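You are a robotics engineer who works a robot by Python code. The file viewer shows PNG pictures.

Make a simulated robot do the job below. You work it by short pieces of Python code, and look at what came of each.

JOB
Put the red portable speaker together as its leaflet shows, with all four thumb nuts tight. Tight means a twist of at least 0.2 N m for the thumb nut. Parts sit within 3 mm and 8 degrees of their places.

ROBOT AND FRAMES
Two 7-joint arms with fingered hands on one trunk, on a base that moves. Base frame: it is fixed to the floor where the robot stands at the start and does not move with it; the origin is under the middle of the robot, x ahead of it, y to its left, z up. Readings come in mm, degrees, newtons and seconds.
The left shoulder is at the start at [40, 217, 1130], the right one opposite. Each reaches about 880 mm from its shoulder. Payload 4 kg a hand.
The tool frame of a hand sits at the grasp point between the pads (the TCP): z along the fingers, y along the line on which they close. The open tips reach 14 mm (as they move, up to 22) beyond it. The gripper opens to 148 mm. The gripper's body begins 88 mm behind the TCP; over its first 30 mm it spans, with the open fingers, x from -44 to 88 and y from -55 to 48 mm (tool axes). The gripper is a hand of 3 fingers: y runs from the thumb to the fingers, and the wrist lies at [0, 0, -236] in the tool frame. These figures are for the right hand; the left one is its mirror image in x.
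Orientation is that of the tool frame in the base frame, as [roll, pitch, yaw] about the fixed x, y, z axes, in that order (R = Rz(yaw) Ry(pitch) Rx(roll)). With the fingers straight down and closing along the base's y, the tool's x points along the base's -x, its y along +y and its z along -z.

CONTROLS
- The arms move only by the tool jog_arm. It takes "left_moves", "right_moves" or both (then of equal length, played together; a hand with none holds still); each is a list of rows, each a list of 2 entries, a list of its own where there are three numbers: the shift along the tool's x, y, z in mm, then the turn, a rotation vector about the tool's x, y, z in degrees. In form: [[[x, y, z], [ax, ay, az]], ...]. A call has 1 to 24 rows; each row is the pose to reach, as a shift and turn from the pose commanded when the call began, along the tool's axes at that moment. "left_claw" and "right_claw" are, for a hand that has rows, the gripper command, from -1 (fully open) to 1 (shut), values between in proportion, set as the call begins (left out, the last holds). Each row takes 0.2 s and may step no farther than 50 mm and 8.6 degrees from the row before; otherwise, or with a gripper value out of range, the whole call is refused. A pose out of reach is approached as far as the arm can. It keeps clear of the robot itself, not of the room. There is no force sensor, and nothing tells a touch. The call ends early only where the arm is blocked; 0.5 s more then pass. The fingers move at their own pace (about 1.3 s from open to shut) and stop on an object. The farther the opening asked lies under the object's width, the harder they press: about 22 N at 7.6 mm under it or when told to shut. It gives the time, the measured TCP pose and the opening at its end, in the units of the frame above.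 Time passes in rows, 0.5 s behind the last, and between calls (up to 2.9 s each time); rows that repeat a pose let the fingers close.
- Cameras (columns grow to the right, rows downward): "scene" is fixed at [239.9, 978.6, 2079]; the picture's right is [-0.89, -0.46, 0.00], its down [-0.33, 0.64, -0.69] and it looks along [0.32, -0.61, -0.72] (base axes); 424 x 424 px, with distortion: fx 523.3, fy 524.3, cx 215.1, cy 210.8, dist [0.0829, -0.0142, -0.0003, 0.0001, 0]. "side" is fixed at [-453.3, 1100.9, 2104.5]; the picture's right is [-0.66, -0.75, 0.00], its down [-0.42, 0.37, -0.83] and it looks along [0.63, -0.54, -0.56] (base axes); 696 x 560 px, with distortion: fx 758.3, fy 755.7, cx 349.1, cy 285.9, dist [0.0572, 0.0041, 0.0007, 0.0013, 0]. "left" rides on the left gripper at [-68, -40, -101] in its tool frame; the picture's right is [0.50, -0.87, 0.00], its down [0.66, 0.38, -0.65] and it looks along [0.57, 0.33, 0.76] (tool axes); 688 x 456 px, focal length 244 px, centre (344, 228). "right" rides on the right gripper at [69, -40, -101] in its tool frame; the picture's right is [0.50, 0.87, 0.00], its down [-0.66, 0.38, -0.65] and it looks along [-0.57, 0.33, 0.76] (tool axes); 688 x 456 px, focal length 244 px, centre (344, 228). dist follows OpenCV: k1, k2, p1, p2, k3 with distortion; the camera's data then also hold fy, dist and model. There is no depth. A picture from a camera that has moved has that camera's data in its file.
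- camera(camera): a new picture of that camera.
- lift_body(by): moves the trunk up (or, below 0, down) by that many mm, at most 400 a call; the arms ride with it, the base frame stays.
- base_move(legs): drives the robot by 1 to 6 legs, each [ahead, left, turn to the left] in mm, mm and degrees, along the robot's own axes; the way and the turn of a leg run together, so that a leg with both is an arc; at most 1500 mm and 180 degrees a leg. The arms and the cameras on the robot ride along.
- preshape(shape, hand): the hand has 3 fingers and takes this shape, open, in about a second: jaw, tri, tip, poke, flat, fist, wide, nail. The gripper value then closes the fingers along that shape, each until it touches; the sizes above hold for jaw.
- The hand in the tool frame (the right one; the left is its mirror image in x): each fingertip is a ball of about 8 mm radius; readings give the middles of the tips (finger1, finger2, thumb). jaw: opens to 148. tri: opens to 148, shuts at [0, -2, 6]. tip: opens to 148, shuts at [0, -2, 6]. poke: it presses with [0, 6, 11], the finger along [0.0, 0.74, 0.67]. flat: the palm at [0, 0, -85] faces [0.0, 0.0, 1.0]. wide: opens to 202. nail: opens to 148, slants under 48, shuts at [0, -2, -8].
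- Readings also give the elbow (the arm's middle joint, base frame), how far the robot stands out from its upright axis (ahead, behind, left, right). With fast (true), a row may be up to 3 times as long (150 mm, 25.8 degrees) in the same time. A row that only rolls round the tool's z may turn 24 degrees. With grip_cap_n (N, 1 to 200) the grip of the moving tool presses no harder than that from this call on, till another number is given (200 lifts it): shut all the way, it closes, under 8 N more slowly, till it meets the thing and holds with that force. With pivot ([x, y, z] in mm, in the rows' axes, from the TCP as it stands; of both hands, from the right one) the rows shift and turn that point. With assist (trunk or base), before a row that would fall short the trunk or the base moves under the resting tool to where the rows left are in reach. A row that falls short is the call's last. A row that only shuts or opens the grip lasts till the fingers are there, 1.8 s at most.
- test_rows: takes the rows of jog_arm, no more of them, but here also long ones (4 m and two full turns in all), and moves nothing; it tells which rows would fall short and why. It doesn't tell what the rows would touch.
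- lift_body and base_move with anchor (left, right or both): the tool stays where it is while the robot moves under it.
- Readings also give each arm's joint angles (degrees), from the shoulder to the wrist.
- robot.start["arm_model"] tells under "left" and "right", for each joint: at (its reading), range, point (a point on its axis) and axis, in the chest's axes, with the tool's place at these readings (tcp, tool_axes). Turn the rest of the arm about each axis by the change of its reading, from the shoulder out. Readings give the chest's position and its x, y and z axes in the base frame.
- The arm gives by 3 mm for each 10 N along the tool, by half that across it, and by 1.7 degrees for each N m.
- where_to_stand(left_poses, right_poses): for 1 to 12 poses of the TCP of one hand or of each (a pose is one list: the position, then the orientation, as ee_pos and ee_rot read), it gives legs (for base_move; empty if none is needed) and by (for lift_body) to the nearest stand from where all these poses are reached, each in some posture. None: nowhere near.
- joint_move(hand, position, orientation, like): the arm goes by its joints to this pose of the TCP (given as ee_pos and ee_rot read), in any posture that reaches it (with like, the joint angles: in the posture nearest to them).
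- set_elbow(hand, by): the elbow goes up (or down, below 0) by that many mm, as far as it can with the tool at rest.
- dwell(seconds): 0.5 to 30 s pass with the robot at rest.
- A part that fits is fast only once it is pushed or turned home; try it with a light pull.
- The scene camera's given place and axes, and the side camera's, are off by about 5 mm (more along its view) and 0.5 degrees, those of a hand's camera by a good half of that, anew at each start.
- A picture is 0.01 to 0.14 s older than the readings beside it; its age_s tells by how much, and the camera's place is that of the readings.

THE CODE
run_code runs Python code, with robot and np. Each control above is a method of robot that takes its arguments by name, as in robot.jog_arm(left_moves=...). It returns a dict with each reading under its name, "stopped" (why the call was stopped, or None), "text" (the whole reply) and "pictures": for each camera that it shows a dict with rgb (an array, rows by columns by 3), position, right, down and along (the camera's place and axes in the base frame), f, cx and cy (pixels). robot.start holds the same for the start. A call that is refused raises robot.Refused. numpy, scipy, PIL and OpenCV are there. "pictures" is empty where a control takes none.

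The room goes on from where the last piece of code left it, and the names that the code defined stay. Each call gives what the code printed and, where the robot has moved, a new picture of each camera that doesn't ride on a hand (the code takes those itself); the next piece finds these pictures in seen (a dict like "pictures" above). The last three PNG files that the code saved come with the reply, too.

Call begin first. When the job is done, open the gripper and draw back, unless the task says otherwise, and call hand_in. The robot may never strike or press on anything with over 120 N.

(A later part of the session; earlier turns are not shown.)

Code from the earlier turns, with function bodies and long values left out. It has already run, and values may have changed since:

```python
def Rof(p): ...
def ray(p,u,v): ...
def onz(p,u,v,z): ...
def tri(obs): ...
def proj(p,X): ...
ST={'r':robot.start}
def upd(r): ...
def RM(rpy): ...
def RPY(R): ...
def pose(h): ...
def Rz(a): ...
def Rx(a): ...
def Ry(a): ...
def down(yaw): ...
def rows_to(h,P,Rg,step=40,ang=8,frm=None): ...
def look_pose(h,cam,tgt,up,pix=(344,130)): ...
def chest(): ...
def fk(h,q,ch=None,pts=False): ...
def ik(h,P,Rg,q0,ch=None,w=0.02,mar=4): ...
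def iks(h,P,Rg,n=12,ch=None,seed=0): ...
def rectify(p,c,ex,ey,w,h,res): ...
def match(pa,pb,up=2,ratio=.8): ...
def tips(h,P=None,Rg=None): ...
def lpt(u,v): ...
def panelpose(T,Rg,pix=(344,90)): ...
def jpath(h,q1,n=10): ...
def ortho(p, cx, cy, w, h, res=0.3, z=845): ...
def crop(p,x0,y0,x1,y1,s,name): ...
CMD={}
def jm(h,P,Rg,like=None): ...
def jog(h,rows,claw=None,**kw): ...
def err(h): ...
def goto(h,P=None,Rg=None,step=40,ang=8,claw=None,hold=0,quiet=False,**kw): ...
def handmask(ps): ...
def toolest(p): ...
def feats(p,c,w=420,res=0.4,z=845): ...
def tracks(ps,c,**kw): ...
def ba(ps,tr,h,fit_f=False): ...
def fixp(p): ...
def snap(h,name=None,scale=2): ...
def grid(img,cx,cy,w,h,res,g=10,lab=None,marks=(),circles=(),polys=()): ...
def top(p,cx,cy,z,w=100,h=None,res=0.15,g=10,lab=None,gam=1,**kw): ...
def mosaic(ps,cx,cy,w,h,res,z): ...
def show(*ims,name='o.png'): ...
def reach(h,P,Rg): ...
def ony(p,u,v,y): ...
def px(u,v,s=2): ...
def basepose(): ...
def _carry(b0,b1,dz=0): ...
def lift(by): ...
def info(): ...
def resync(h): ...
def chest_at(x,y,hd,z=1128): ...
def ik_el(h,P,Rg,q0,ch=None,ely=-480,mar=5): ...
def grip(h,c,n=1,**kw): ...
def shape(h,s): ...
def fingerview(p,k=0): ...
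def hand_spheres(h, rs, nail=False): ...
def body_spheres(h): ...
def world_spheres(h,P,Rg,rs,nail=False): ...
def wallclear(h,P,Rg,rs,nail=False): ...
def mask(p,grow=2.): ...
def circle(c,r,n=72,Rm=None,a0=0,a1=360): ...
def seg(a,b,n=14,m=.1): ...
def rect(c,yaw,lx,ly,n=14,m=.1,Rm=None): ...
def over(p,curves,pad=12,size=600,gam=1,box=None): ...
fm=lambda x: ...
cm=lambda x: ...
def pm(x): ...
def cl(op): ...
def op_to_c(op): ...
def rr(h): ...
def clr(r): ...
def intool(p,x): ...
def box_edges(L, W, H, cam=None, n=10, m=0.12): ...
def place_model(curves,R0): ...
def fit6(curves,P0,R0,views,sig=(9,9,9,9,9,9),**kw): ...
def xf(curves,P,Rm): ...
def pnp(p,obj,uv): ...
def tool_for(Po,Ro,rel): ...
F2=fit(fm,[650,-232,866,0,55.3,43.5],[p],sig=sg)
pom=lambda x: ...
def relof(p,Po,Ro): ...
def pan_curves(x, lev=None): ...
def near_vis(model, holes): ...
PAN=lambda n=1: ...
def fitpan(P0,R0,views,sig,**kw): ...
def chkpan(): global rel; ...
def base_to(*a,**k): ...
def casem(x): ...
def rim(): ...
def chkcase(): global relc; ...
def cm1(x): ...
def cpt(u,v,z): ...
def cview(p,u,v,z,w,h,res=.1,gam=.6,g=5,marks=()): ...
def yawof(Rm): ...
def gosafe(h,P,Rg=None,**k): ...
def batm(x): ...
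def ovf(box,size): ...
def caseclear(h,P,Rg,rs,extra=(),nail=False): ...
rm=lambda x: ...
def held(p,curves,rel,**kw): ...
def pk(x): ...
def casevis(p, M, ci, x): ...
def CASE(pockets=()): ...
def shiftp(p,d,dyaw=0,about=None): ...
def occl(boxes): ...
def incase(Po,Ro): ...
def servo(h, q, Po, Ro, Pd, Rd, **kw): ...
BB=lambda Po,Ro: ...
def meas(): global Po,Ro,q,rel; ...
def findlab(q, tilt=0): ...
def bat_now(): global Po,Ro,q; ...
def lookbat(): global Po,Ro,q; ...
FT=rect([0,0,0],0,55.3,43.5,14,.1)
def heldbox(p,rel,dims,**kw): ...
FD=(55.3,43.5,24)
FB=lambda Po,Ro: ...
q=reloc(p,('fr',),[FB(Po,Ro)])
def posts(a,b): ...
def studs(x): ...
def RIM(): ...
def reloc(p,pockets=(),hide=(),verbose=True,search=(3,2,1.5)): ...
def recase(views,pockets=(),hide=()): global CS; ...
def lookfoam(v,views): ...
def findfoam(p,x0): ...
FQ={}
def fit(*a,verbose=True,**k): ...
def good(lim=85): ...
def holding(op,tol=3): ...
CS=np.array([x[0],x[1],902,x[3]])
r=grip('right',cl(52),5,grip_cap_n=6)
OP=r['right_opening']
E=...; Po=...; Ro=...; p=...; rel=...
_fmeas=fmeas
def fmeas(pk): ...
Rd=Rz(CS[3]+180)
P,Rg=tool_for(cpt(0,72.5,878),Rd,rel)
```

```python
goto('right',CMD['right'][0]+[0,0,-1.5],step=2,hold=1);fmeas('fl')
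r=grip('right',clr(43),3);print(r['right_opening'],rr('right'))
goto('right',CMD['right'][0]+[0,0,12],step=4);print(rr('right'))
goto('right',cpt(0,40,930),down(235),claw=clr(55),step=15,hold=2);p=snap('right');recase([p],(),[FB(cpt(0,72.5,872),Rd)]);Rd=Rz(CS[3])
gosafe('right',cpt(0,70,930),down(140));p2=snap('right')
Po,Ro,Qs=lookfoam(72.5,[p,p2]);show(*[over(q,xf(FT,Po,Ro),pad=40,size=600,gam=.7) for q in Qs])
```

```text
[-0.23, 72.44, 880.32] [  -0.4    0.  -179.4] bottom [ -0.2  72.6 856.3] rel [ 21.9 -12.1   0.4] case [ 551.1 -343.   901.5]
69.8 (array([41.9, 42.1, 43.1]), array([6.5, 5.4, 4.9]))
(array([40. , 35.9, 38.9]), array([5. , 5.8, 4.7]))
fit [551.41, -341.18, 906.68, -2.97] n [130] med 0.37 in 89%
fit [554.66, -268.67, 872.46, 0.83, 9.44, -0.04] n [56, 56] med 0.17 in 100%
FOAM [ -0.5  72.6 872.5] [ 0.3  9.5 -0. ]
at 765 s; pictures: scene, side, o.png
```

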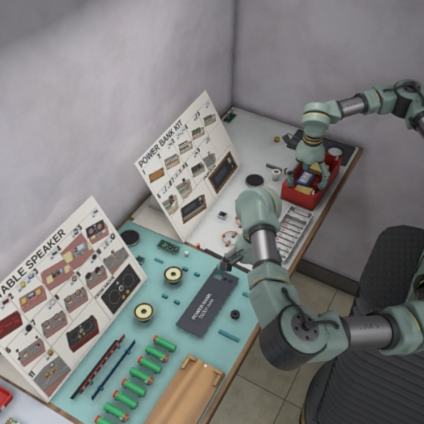

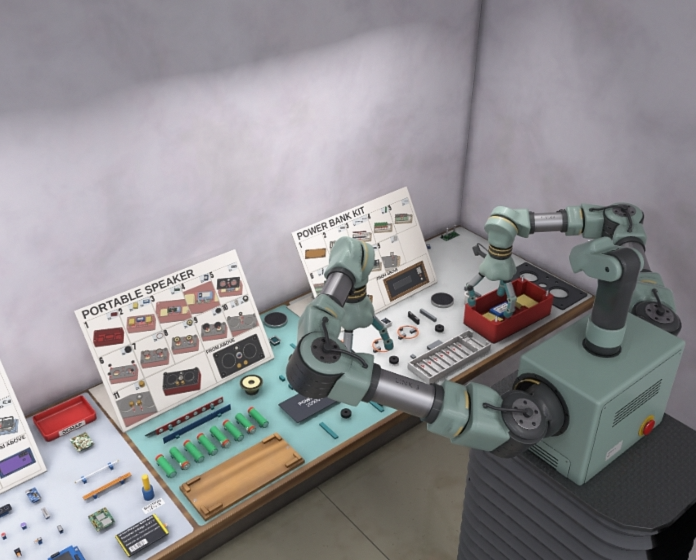

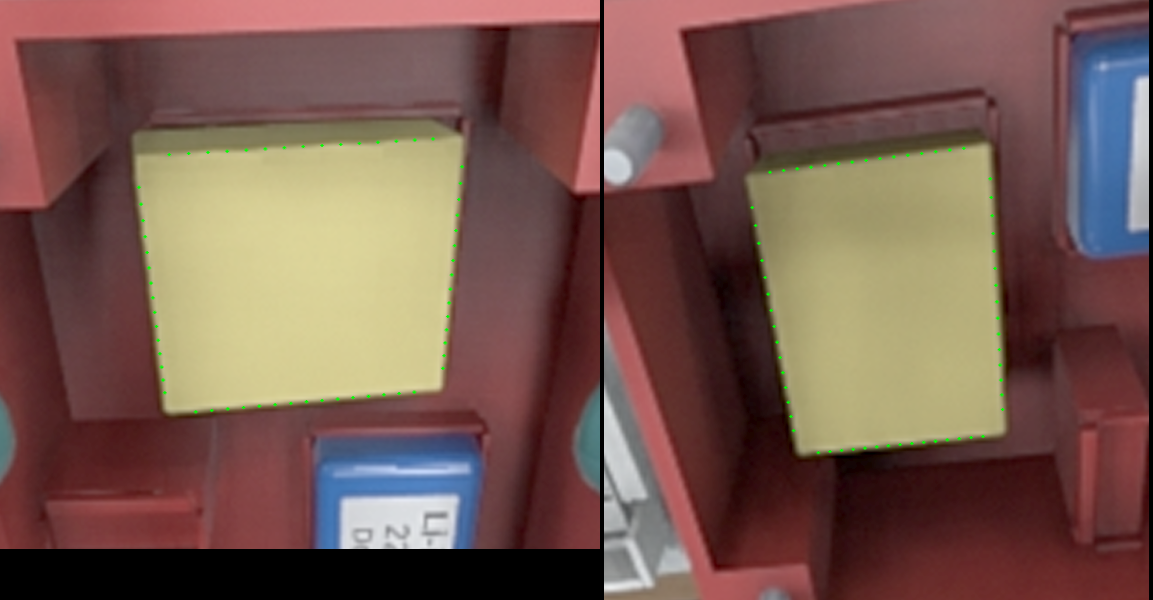

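```python
import inspect
info()
print(CS)
names=[k for k,v in globals().items() if callable(v) and getattr(v,'__module__',None) in (None,'__main__',globals().get('__name__'))]
print(names)
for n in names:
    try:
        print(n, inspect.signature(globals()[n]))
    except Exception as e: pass
```

```text
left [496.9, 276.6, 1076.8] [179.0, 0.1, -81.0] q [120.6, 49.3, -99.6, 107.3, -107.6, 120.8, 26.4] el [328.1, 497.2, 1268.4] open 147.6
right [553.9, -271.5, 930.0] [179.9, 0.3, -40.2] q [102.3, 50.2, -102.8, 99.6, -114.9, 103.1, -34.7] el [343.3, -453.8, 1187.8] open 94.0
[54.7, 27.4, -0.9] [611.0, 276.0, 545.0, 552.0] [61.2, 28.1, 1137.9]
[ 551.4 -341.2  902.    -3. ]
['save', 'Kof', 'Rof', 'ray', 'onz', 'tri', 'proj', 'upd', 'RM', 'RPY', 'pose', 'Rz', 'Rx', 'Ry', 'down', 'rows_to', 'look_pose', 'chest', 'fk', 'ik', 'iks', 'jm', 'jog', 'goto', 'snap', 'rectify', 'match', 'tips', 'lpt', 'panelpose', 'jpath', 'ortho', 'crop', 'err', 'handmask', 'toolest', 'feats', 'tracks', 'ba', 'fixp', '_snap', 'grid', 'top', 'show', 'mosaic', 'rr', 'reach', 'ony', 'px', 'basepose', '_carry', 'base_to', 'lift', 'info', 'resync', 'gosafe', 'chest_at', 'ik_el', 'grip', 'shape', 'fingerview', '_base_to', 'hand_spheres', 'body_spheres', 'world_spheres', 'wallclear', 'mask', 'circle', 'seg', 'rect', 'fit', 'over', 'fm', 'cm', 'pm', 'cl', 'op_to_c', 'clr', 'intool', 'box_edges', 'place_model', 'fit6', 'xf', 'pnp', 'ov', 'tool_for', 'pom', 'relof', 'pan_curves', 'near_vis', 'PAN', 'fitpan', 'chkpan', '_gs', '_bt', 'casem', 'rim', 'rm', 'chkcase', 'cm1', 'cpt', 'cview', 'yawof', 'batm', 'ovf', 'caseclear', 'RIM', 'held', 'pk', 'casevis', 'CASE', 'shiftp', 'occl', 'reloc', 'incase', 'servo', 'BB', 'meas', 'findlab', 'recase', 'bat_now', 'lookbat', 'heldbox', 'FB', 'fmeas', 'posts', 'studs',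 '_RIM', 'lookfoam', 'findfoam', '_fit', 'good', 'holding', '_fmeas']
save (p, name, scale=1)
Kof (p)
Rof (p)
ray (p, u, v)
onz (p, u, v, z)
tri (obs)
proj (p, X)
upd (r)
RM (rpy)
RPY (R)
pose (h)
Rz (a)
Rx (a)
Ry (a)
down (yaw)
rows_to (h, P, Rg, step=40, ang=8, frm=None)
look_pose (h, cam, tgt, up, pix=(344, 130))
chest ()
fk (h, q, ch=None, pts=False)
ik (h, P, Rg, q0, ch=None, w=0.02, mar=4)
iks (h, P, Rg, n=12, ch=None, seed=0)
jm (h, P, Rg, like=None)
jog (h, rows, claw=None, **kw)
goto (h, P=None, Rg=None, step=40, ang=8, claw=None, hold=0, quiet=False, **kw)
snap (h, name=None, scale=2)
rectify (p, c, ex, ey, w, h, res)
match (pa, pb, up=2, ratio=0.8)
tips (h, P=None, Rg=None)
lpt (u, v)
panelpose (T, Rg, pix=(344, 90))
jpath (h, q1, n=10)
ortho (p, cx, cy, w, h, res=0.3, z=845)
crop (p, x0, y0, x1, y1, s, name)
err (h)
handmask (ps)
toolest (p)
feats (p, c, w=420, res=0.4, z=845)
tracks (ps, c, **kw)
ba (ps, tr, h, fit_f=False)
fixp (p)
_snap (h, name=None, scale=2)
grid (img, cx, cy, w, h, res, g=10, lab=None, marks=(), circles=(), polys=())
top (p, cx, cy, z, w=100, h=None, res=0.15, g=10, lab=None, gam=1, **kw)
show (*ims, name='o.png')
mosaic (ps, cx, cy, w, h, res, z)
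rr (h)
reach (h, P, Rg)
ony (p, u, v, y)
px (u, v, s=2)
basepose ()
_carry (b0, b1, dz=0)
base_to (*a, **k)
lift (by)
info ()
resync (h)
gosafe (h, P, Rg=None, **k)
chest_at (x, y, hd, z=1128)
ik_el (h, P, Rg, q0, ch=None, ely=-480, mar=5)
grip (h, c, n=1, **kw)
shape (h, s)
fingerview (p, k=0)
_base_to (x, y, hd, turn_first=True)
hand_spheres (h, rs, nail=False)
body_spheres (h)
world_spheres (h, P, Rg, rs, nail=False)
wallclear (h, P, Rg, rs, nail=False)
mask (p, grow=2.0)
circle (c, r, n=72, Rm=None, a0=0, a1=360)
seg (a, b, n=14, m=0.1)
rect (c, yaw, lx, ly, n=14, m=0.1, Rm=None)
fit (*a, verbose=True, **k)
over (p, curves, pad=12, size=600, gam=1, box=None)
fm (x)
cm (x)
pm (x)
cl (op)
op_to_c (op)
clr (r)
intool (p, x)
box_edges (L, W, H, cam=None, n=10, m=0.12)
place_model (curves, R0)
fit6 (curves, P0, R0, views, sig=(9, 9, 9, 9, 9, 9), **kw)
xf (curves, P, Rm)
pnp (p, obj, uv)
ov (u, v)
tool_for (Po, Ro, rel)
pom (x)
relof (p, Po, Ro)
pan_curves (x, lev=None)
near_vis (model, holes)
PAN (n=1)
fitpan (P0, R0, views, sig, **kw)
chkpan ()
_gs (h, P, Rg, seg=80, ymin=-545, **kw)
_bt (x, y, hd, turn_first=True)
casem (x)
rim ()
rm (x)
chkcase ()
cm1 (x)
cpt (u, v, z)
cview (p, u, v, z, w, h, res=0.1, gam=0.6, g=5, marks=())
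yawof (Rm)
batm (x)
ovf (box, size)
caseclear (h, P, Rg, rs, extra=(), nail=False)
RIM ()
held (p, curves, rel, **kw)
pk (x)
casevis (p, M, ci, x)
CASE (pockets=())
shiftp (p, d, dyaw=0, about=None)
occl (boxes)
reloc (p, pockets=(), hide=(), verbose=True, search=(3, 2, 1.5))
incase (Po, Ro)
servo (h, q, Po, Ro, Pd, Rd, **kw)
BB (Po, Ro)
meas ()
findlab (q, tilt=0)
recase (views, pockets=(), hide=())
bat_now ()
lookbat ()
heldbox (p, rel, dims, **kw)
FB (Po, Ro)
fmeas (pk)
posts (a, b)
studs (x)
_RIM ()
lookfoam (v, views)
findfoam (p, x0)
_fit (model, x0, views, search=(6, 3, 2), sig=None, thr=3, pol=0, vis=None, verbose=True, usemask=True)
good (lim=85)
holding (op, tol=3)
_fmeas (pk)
at 765 s; pictures: none, as the robot has not moved
```

```python
import dis
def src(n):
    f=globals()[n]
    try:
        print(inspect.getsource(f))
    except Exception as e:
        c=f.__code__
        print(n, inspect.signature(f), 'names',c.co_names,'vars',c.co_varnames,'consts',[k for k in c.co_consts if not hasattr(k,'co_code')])
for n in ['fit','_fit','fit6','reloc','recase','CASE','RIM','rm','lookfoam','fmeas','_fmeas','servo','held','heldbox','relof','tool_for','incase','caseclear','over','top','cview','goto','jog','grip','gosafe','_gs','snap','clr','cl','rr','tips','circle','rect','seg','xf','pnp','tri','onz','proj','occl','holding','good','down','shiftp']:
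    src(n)
```

```text
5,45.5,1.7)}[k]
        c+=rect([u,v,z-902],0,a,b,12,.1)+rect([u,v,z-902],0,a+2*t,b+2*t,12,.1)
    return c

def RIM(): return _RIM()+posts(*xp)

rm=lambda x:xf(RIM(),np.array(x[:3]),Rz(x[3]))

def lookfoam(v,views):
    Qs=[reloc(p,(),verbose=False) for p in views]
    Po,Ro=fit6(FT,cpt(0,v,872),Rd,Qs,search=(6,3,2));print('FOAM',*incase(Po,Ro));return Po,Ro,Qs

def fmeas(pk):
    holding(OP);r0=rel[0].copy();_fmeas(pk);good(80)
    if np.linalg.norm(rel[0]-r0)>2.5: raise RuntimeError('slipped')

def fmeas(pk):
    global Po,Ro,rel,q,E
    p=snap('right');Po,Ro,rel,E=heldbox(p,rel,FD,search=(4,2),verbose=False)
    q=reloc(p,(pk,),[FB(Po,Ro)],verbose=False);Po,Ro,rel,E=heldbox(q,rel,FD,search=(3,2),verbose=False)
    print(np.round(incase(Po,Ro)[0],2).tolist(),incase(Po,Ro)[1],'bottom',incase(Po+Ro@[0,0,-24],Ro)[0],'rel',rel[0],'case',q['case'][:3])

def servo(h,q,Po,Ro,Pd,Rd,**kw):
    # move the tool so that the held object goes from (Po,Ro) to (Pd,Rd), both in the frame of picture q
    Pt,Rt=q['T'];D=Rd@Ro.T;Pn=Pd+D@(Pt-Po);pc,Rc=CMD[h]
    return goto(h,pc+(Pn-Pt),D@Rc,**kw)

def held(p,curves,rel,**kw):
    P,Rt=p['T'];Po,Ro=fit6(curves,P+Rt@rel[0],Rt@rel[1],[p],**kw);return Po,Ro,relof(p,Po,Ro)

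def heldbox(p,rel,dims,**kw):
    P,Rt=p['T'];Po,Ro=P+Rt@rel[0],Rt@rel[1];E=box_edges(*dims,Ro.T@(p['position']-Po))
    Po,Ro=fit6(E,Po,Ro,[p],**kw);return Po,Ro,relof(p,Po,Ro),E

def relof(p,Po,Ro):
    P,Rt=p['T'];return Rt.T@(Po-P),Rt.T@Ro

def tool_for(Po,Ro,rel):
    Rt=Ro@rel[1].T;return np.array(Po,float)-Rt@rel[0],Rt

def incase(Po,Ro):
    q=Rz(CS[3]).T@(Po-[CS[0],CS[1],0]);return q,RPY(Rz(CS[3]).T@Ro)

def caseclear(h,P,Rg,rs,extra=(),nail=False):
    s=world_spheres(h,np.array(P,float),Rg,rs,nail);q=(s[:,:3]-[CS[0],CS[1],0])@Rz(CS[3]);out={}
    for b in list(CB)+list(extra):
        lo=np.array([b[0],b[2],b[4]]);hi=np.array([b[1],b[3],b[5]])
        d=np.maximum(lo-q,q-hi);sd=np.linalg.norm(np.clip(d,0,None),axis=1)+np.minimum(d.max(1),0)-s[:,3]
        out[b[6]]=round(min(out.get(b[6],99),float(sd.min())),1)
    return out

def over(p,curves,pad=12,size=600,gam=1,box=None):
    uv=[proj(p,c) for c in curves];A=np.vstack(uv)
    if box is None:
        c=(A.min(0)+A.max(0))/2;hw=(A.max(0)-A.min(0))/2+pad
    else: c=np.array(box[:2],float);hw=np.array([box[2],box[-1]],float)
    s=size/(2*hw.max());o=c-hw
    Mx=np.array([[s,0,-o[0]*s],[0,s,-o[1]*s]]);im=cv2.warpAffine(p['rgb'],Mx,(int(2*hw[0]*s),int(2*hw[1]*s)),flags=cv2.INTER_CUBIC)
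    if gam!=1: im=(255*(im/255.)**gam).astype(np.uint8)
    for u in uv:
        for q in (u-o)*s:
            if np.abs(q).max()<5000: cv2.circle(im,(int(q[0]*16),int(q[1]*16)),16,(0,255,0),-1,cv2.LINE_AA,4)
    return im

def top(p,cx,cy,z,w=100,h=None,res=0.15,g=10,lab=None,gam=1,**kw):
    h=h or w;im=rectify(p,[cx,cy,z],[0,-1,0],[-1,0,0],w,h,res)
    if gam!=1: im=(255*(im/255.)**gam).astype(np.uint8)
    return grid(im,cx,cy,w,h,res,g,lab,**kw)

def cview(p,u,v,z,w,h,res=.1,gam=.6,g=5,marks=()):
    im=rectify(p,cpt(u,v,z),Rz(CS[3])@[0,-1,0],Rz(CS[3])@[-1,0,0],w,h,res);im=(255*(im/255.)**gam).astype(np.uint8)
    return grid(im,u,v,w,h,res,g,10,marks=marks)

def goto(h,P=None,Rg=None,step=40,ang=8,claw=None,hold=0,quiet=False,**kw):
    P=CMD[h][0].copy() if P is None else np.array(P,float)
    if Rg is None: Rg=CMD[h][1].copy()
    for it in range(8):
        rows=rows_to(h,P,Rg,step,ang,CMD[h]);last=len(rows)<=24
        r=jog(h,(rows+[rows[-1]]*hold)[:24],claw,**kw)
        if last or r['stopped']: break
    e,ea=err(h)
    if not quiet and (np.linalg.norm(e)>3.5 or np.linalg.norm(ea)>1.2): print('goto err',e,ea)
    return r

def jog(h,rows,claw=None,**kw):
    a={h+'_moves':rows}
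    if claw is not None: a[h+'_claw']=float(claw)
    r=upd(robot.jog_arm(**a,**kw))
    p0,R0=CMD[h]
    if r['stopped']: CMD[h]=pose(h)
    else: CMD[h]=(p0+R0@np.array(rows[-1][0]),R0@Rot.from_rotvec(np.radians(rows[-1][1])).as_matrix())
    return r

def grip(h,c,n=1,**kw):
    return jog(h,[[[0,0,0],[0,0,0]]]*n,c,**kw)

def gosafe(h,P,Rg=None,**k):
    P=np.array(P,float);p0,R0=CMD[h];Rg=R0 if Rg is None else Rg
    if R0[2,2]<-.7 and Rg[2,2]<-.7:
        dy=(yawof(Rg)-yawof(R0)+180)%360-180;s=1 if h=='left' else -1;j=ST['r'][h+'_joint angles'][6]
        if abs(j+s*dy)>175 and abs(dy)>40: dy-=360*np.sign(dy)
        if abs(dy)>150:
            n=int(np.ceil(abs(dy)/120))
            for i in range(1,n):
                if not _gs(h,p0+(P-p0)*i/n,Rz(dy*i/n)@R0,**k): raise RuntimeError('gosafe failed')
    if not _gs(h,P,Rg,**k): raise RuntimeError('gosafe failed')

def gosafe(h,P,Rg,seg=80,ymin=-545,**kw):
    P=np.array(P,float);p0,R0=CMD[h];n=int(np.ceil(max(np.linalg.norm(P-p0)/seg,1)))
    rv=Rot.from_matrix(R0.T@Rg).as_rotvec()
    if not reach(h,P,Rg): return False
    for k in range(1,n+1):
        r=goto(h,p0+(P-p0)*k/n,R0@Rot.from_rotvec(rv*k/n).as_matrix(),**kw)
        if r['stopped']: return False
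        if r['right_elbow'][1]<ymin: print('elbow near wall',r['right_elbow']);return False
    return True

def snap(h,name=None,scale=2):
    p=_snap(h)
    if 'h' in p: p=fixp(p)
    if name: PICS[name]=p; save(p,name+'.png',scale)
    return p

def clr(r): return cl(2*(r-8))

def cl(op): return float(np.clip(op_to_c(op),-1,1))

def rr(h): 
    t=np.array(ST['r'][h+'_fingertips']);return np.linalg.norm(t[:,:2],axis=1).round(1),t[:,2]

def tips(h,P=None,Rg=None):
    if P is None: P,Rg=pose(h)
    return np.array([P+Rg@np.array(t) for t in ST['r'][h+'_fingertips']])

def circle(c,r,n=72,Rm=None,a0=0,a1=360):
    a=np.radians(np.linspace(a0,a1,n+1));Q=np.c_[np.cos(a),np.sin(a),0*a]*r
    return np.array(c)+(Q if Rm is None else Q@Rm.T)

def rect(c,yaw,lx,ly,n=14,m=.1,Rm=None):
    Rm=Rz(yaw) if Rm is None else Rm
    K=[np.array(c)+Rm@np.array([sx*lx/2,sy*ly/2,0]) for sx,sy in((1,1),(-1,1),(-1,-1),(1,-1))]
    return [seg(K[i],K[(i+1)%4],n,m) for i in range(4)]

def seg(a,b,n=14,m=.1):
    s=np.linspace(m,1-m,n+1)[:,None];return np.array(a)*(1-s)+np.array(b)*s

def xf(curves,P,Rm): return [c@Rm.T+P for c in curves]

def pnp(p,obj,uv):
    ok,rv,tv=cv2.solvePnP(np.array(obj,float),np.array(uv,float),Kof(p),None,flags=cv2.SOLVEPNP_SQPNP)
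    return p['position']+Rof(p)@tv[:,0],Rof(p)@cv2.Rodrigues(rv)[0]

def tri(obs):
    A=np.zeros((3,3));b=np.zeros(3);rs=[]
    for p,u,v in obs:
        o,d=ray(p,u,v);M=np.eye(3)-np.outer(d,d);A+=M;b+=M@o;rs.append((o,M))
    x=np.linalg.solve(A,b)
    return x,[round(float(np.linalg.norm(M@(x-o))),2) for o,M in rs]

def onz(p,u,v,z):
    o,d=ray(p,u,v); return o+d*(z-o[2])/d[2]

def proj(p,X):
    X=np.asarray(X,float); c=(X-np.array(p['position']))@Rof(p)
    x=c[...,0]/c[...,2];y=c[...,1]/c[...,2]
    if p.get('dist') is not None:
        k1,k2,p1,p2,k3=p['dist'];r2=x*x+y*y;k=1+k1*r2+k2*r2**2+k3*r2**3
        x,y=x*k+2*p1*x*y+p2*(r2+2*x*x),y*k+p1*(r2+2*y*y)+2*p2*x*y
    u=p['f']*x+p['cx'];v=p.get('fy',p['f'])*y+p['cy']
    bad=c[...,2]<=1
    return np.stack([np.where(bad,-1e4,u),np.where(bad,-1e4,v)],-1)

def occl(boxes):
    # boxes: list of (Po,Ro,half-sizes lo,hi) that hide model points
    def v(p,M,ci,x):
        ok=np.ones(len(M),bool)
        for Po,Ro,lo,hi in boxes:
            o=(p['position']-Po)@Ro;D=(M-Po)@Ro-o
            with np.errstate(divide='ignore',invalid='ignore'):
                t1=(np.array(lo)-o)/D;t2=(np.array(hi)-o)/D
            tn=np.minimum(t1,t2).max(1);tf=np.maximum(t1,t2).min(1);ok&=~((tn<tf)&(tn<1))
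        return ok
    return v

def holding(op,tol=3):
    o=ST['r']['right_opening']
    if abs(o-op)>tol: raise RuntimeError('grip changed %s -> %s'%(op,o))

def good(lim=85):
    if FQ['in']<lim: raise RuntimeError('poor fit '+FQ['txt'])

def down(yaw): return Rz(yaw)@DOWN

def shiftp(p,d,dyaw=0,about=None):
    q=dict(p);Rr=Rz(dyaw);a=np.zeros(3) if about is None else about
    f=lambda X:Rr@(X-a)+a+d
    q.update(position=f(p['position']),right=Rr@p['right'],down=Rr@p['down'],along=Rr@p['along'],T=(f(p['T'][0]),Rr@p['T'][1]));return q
at 765 s; pictures: none, as the robot has not moved
```

```python
goto('right',cpt(0,70,950),claw=clr(70))
gosafe('right',cpt(0,10,950),down(150))
p=snap('right')
x=fit(rm,CS,[p],sig=[9,9,.5,3],search=(10,6,3))
CS=np.array([x[0],x[1],902,x[3]]);recase([p]);print(CS)
show(over(p,rm(CS),size=1100,gam=.7))
```

```text
fit [552.38, -340.93, 902.25, -3.42] n [148] med 0.11 in 97%
fit [552.39, -340.94, 902.29, -3.42] n [153] med 0.10 in 98%
[ 552.4 -340.9  902.    -3.4]
at 767 s; pictures: scene, side, o.png
```

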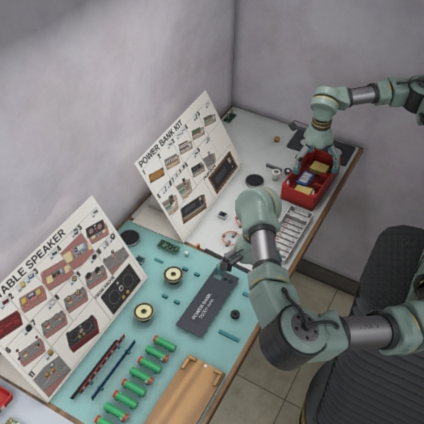

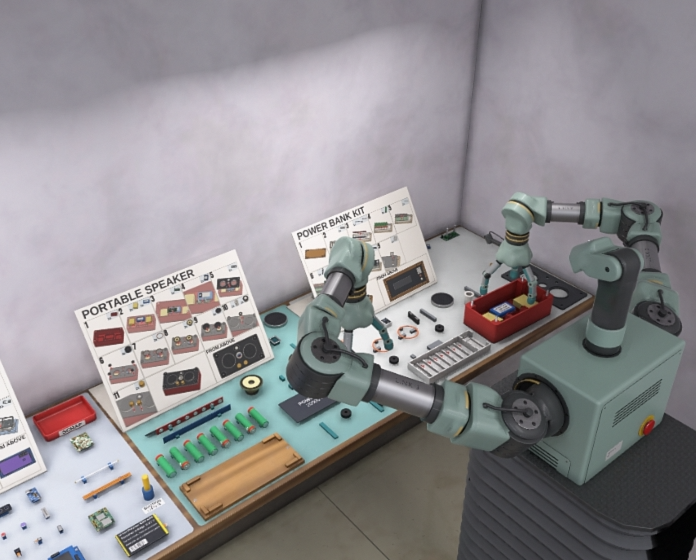

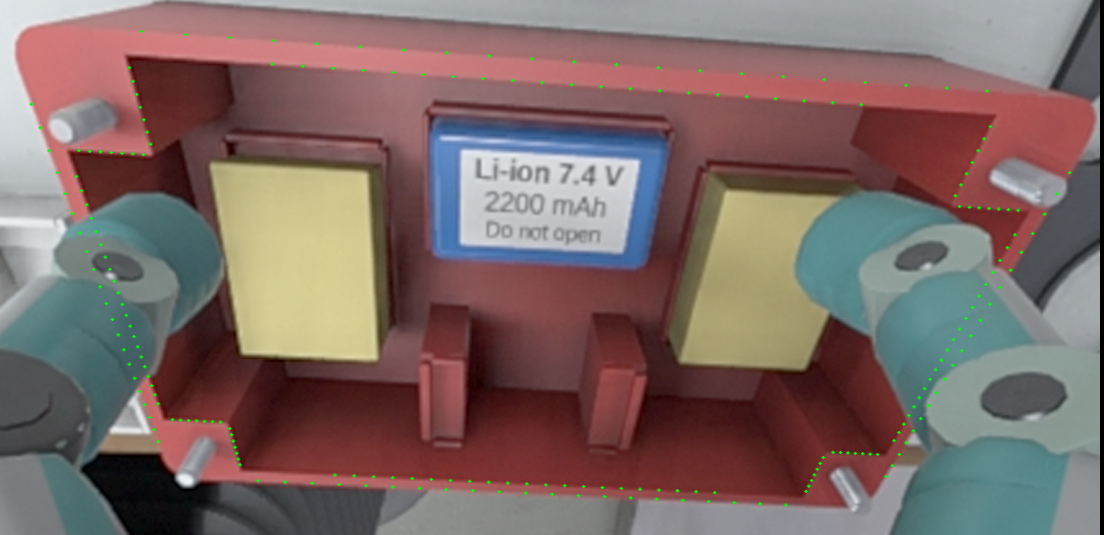

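```python
pA=p
gosafe('right',cpt(10,55,945),down(60),claw=clr(70))
pB=snap('right')
print(Rd)
Po,Ro,Qs=lookfoam(72.5,[pA,pB])
print(FD,[ (np.round(c[0],1),np.round(c[-1],1)) for c in FT])
for s in (1,-1):
    print(s,'top edge',incase(Po+Ro@[s*FD[0]/2,0,0],Ro)[0],'bottom',incase(Po+Ro@[s*FD[0]/2,0,-24],Ro)[0])
cur=xf(FT,Po,Ro)+xf(CASE(('fl',))[-8:],CS[:3],Rz(CS[3]))
show(*[over(q,cur,size=700,gam=.7,pad=20) for q in Qs])
```

```text
[[ 1.   0.1  0. ]
 [-0.1  1.  -0. ]
 [-0.   0.   1. ]]
fit [556.25, -268.8, 872.52, 1.13, 9.76, -0.15] n [50, 56] med 0.14 in 100%
FOAM [ -0.5  72.2 872.5] [0.6 9.8 0.4]
(55.3, 43.5, 24) [(array([22.1, 21.8,  0. ]), array([-22.1,  21.8,   0. ])), (array([-27.6,  17.4,   0. ]), array([-27.6, -17.4,   0. ])), (array([-22.1, -21.8,   0. ]), array([ 22.1, -21.8,   0. ])), (array([ 27.6, -17.4,   0. ]), array([27.6, 17.4,  0. ]))]
1 top edge [ 26.8  72.4 867.8] bottom [ 22.7  72.6 844.2]
-1 top edge [-27.7  72.1 877.2] bottom [-31.8  72.3 853.6]
at 770 s; pictures: scene, side, o.png
```

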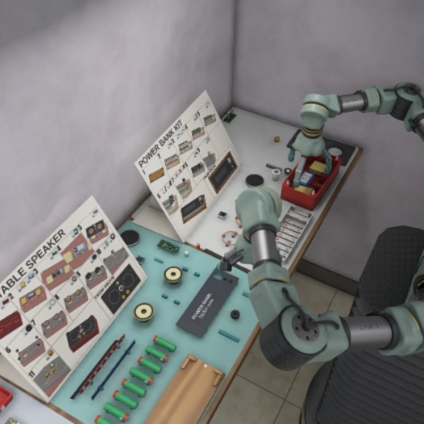

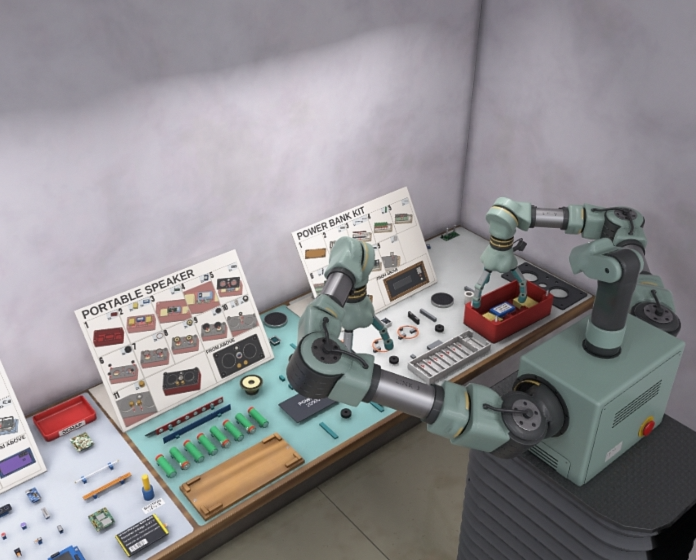

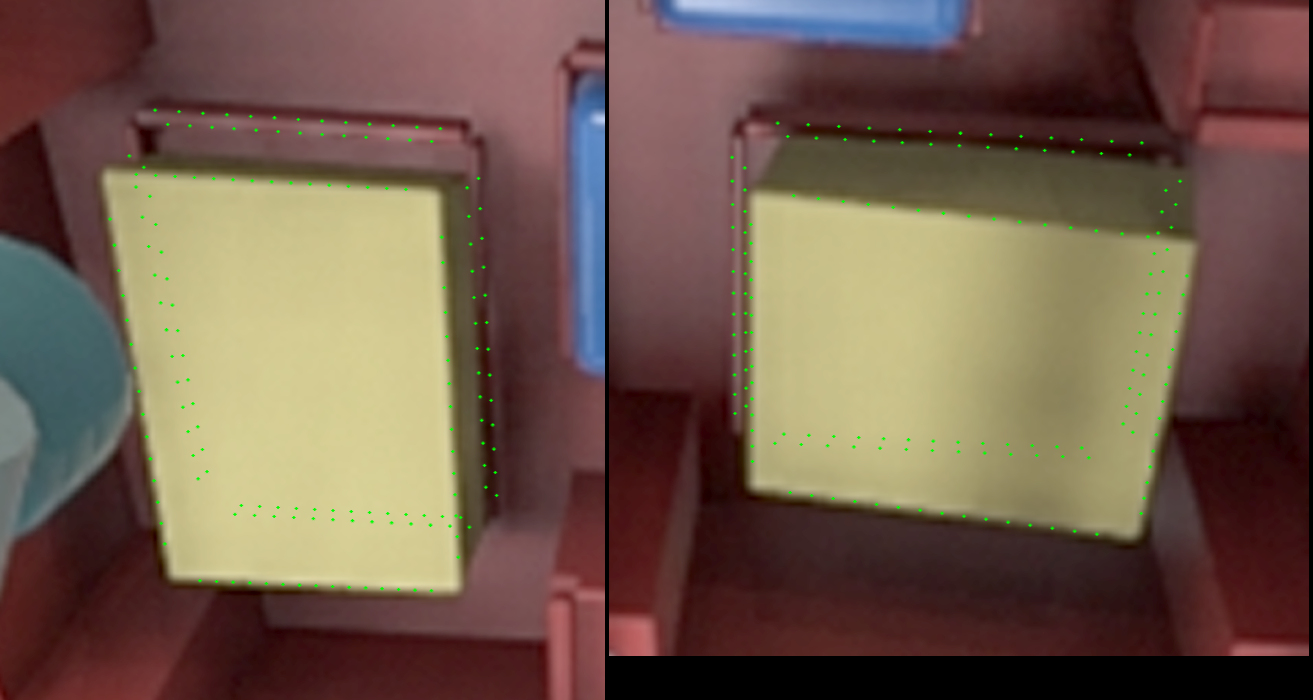

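```python
goto('right',cpt(-8,71,925),down(30),claw=clr(12))
grip('right',clr(12),2)
print(rr('right'),caseclear('right',cpt(-8,71,886),down(30),12))
goto('right',cpt(-8,71,893),step=12)
print(pose('right')[0],err('right'))
for z in (890,888.5,887.5):
    goto('right',cpt(-8,71,z));print(z,incase(*pose('right'))[0],err('right')[0])
for u in (-5,-2):
    goto('right',cpt(u,71,887.5));print(u,incase(*pose('right'))[0],err('right')[0])
p=snap('right');q=reloc(p)
show(over(q,cur,size=800,gam=.7,pad=40))
```

```text
(array([10.3, 10.4, 11.7]), array([5.6, 4.6, 4.1])) {'wall_u': 9.0, 'wall_v': 5.4, 'ped': 23.6, 'post': 14.0, 'stud': 18.8, 'floor': 26.0, 'bat': 23.6, 'foam': 91.1}
[ 549.9 -269.8  893.7] (array([ 1.3, -0.2,  0.7]), array([ 0. ,  0.4, -0.1]))
890 [ -7.1  70.4 889.9] [ 0.9 -0.6 -0.1]
888.5 [ -7.2  70.3 889. ] [ 0.8 -0.7  0.5]
887.5 [ -7.3  70.3 888.9] [ 0.7 -0.7  1.4]
-5 [ -5.6  70.6 888.5] [-0.6 -0.3  1. ]
-2 [ -2.7  70.6 888.6] [-0.7 -0.4  1.1]
fit [553.11, -341.82, 901.39, -3.4] n [72] med 0.10 in 99%
at 777 s; pictures: scene, side, o.png
```

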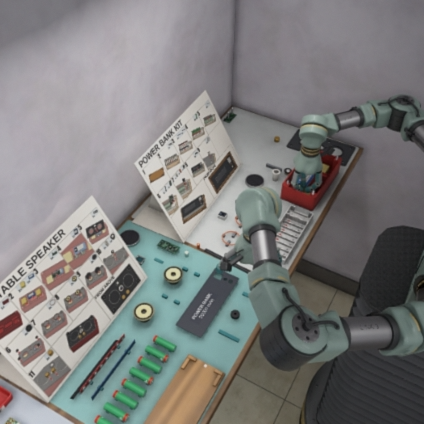

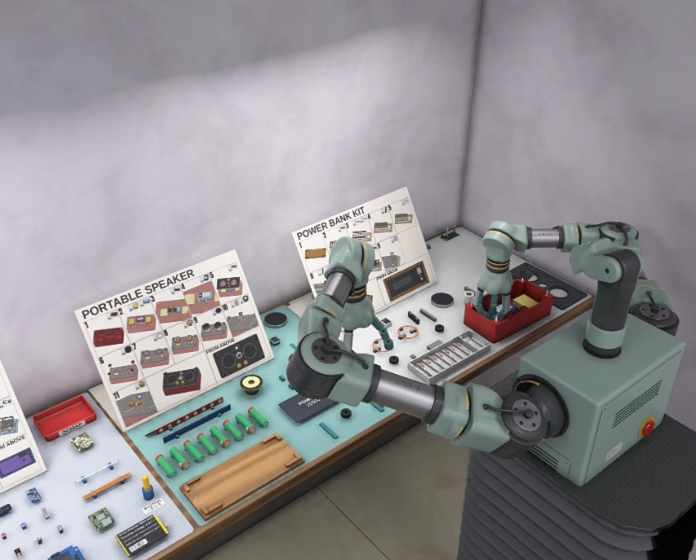

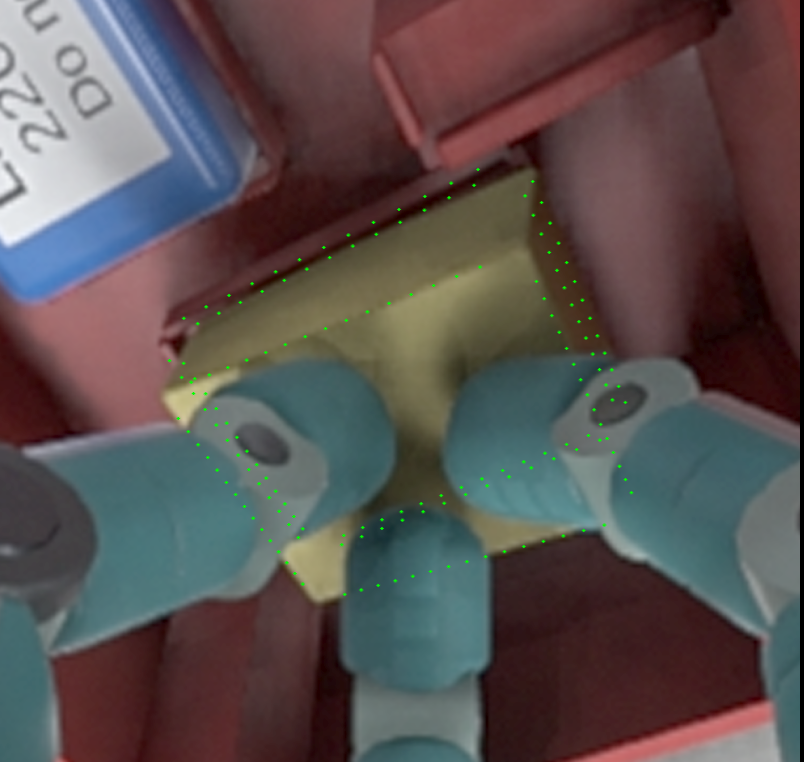

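```python
for u,z in ((0,887.2),(2,886.5),(3,885.5)):
    goto('right',cpt(u,71,z));print(u,z,incase(*pose('right'))[0],err('right')[0])
p=snap('right');q=reloc(p)
show(over(q,cur,size=800,gam=.7,pad=40))
```

```text
0 887.2 [ -0.8  69.7 888.4] [-0.8 -1.2  1.2]
2 886.5 [  1.7  72.6 887.9] [-0.2  1.6  1.4]
3 885.5 [  2.   70.6 887.3] [-1.  -0.4  1.8]
fit [553.01, -342.8, 901.36, -3.42] n [54] med 0.08 in 98%
at 779 s; pictures: scene, side, o.png
```

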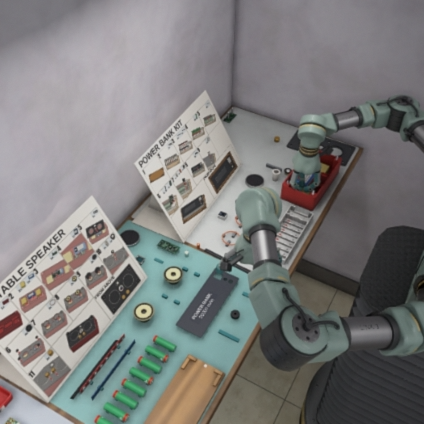

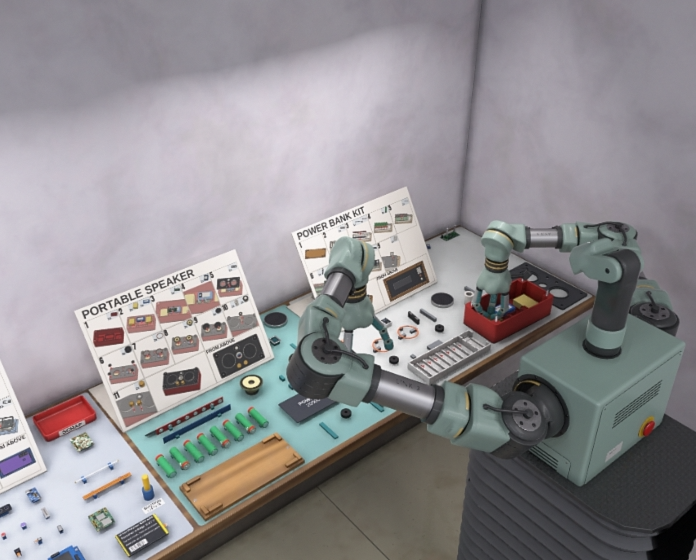

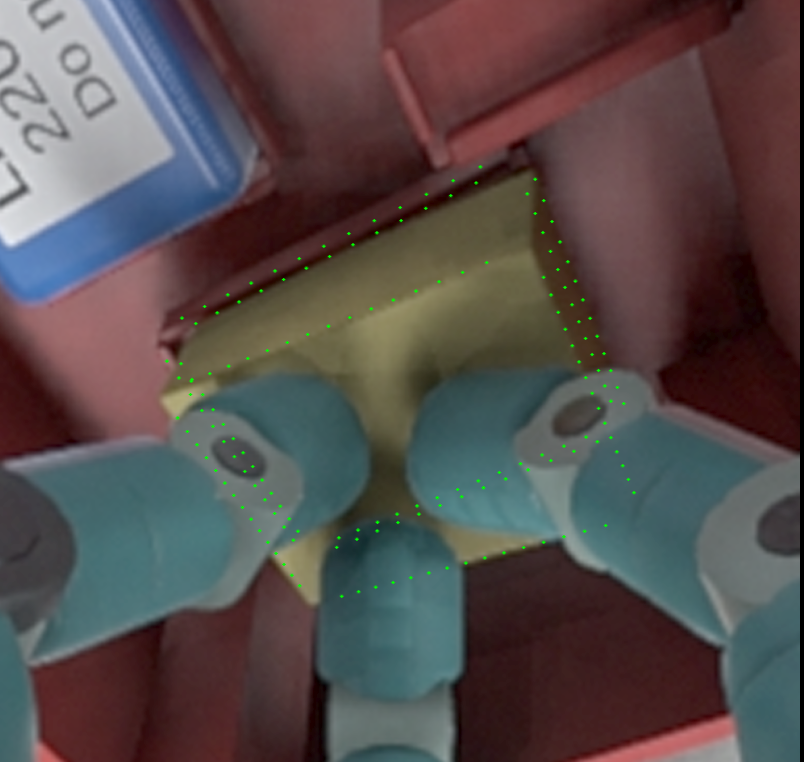

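```python
goto('right',cpt(3,71,900),step=8)
goto('right',cpt(10,55,945),down(60))
grip('right',clr(70),1)
pB=snap('right')
gosafe('right',cpt(0,10,950),down(150))
pA=snap('right');recase([pA,pB])
Po,Ro,Qs=lookfoam(72.5,[pA,pB])
for s in (1,-1):
    print(s,'top edge',incase(Po+Ro@[s*FD[0]/2,0,0],Ro)[0],'bottom',incase(Po+Ro@[s*FD[0]/2,0,-24],Ro)[0])
cur=xf(FT,Po,Ro)+xf(CASE(('fl',))[-8:],CS[:3],Rz(CS[3]))
show(*[over(q,cur,size=700,gam=.7,pad=20) for q in Qs])
```

```text
fit [552.47, -341.22, 901.75, -3.4] n [154, 94] med 0.29 in 83%
fit [556.74, -269.11, 872.61, 1.09, 9.74, -0.12] n [54, 56] med 0.11 in 100%
FOAM [ -0.   72.2 872.6] [0.6 9.8 0.4]
1 top edge [ 27.2  72.4 867.9] bottom [ 23.2  72.6 844.3]
-1 top edge [-27.3  72.1 877.3] bottom [-31.3  72.3 853.7]
at 786 s; pictures: scene, side, o.png
```

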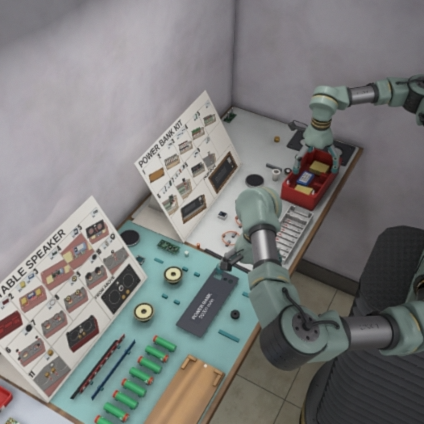

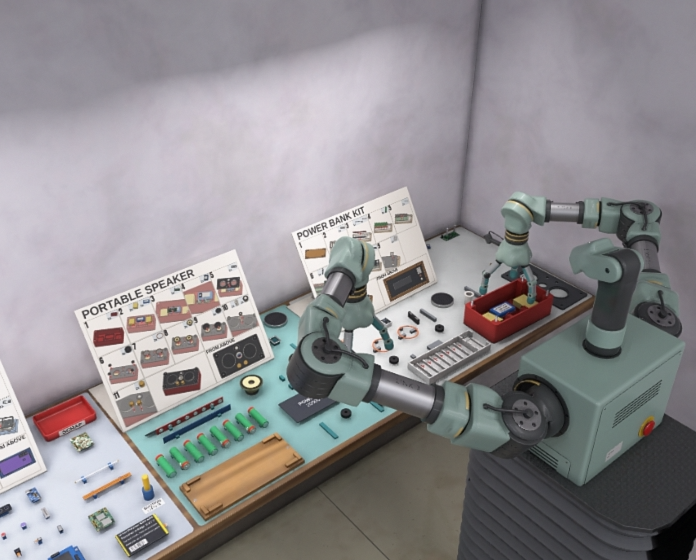

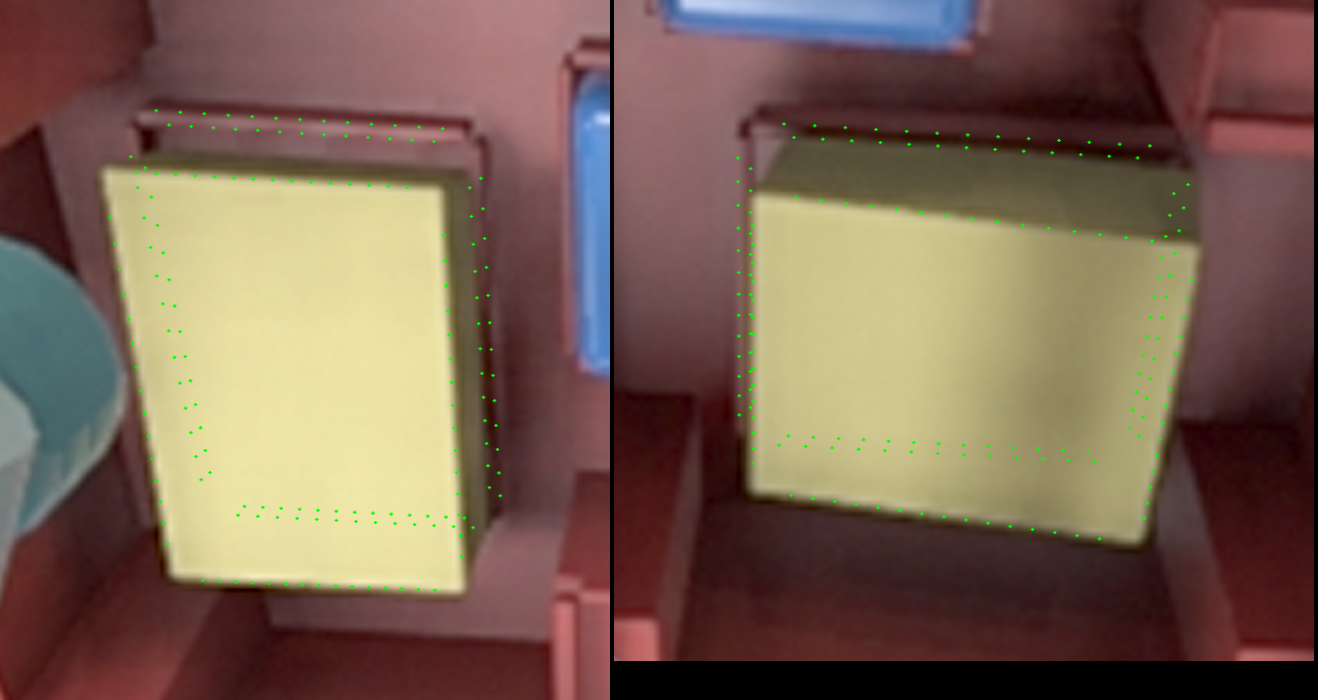

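```python
def tip_pose(k,tipP,Rg,r):
    e=[(.866,.5),(-.866,.5),(0,-1)][k]
    return np.array(tipP)-Rg@np.array([e[0]*r,e[1]*r,6])
for k in range(3):
    e=[(.866,.5),(-.866,.5),(0,-1)][k];d=down(177)@[e[0],e[1],0];print(k,np.degrees(np.arctan2(d[1],d[0])))
Rg=Rz(CS[3])@Rx(-5)@down(180)
for uu in (-42,-34,-30):
    P=tip_pose(2,cpt(uu,70,868),Rg,50)
    print(uu,incase(P,Rg)[0],caseclear('right',P,Rg,50))
    print([incase(P+Rg@np.array([e[0]*50,e[1]*50,6]),Rg)[0] for e in [(.866,.5),(-.866,.5),(0,-1)]])
```

```text
0 -33.00072778082737
1 -152.99927221917264
2 87.00000000000001
-42 [-42.   20.7 878.3] {'wall_u': 4.8, 'wall_v': 16.9, 'ped': 21.0, 'post': -0.0, 'stud': -2.1, 'floor': 14.0, 'bat': 2.8, 'foam': 37.5}
[array([  1.3,  -4.7, 874.5]), array([-85.3,  -4.7, 874.5]), array([-42.,  70., 868.])]
-34 [-34.   20.7 878.3] {'wall_u': 9.3, 'wall_v': 16.9, 'ped': 19.4, 'post': 0.6, 'stud': 1.4, 'floor': 14.0, 'bat': 2.8, 'foam': 37.5}
[array([  9.3,  -4.7, 874.5]), array([-77.3,  -4.7, 874.5]), array([-34.,  70., 868.])]
-30 [-30.   20.7 878.3] {'wall_u': 5.3, 'wall_v': 16.9, 'ped': 16.5, 'post': 2.6, 'stud': 4.6, 'floor': 14.0, 'bat': 2.8, 'foam': 37.5}
[array([ 13.3,  -4.7, 874.5]), array([-73.3,  -4.7, 874.5]), array([-30.,  70., 868.])]
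at 786 s; pictures: none, as the robot has not moved
```

```python
for uu in (-42,-33):
    P=tip_pose(2,cpt(uu,63,868),Rg,47);print(uu,caseclear('right',P,Rg,47))
P=tip_pose(2,cpt(-42,63,868),Rg,47)
goto('right',P+[0,0,65],Rg,claw=clr(47));grip('right',clr(47),2);print(rr('right'))
r_=rr('right')[0][2]
P=tip_pose(2,cpt(-42,63,868),Rg,r_)
goto('right',P+[0,0,25],step=15);print(incase(tips('right')[2],Rg)[0])
goto('right',P,step=8);print(incase(tips('right')[2],Rg)[0],err('right'))
p=snap('right');q=reloc(p)
show(over(q,cur,size=800,gam=.7,pad=60))
```

```text
-42 {'wall_u': 4.8, 'wall_v': 21.4, 'ped': 17.4, 'post': 4.5, 'stud': 2.4, 'floor': 14.0, 'bat': 2.7, 'foam': 35.0}
-33 {'wall_u': 5.7, 'wall_v': 21.4, 'ped': 15.1, 'post': 5.2, 'stud': 5.4, 'floor': 14.0, 'bat': 2.4, 'foam': 35.0}
(array([46.7, 45.7, 46.8]), array([6. , 6.4, 5.6]))
[-40.3  62.6 891.9]
[-41.1  61.9 867. ] (array([ 0.4, -1.1, -1.3]), array([-0.2,  0. , -0.1]))
fit [553.11, -341.52, 902.34, -3.44] n [107] med 0.12 in 100%
at 791 s; pictures: scene, side, o.png
```

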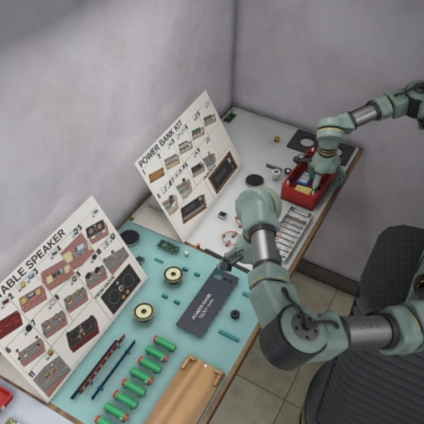

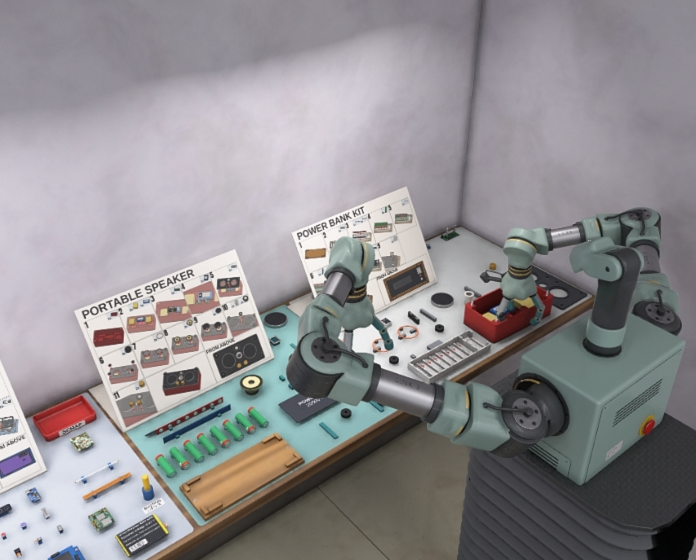

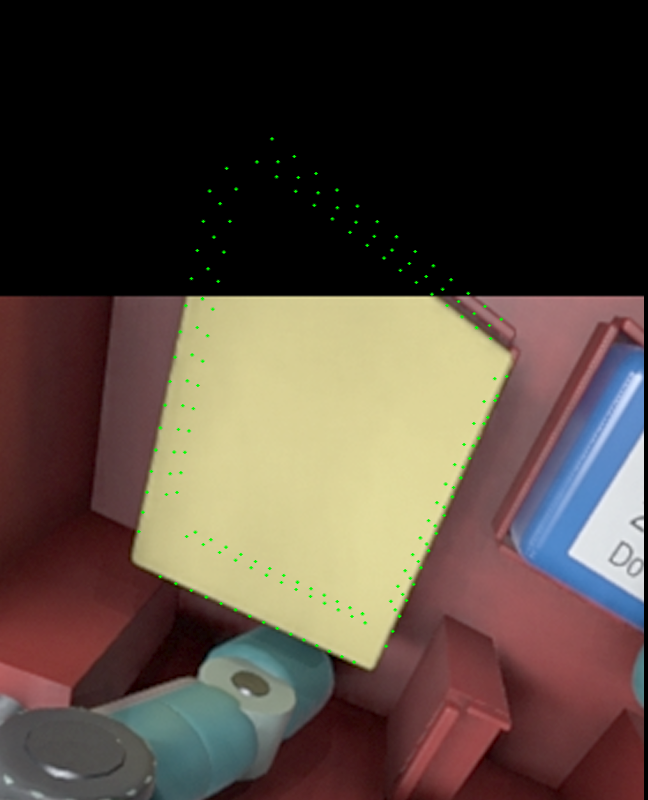

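```python
ims=[]
for uu in (-37,-35,-33):
    goto('right',tip_pose(2,cpt(uu,63,868),Rg,r_));print(incase(tips('right')[2],Rg)[0],err('right')[0])
    p=snap('right');q=reloc(p)
    Pf,Rf=fit6(FT,Po,Ro,[q],search=(8,4,2));print(incase(Pf,Rf))
    ims.append(over(q,cur,size=600,gam=.7,pad=60))
show(*ims)
```

```text
[-37.1  63.2 868.2] [-0.4  0.3 -0.1]
fit [553.1, -340.82, 902.13, -3.35] n [113] med 0.12 in 100%
fit [556.65, -268.87, 872.25, -0.99, -0.22, -0.08] n [38] med 0.07 in 100%
(array([ -0.1,  72.5, 872.3]), array([-0.4,  9.5,  0.1]))
[-35.   61.7 868.3] [-0.5 -1.2  0. ]
fit [553.38, -341.44, 902.63, -3.41] n [113] med 0.09 in 100%
fit [558.42, -268.76, 872.05, -0.45, -0.57, 0.34] n [39] med 0.08 in 100%
(array([  1.6,  72.7, 872. ]), array([0.2, 9.2, 0.6]))
[-33.   62.5 867.3] [-0.5 -0.5 -1. ]
fit [553.32, -341.46, 902.74, -3.4] n [111] med 0.10 in 100%
fit [559.31, -268.99, 871.12, -0.27, -2.71, 0.34] n [40] med 0.07 in 100%
(array([  2.5,  72.5, 871.1]), array([0.4, 7.1, 0.7]))
at 792 s; pictures: scene, side, o.png
```

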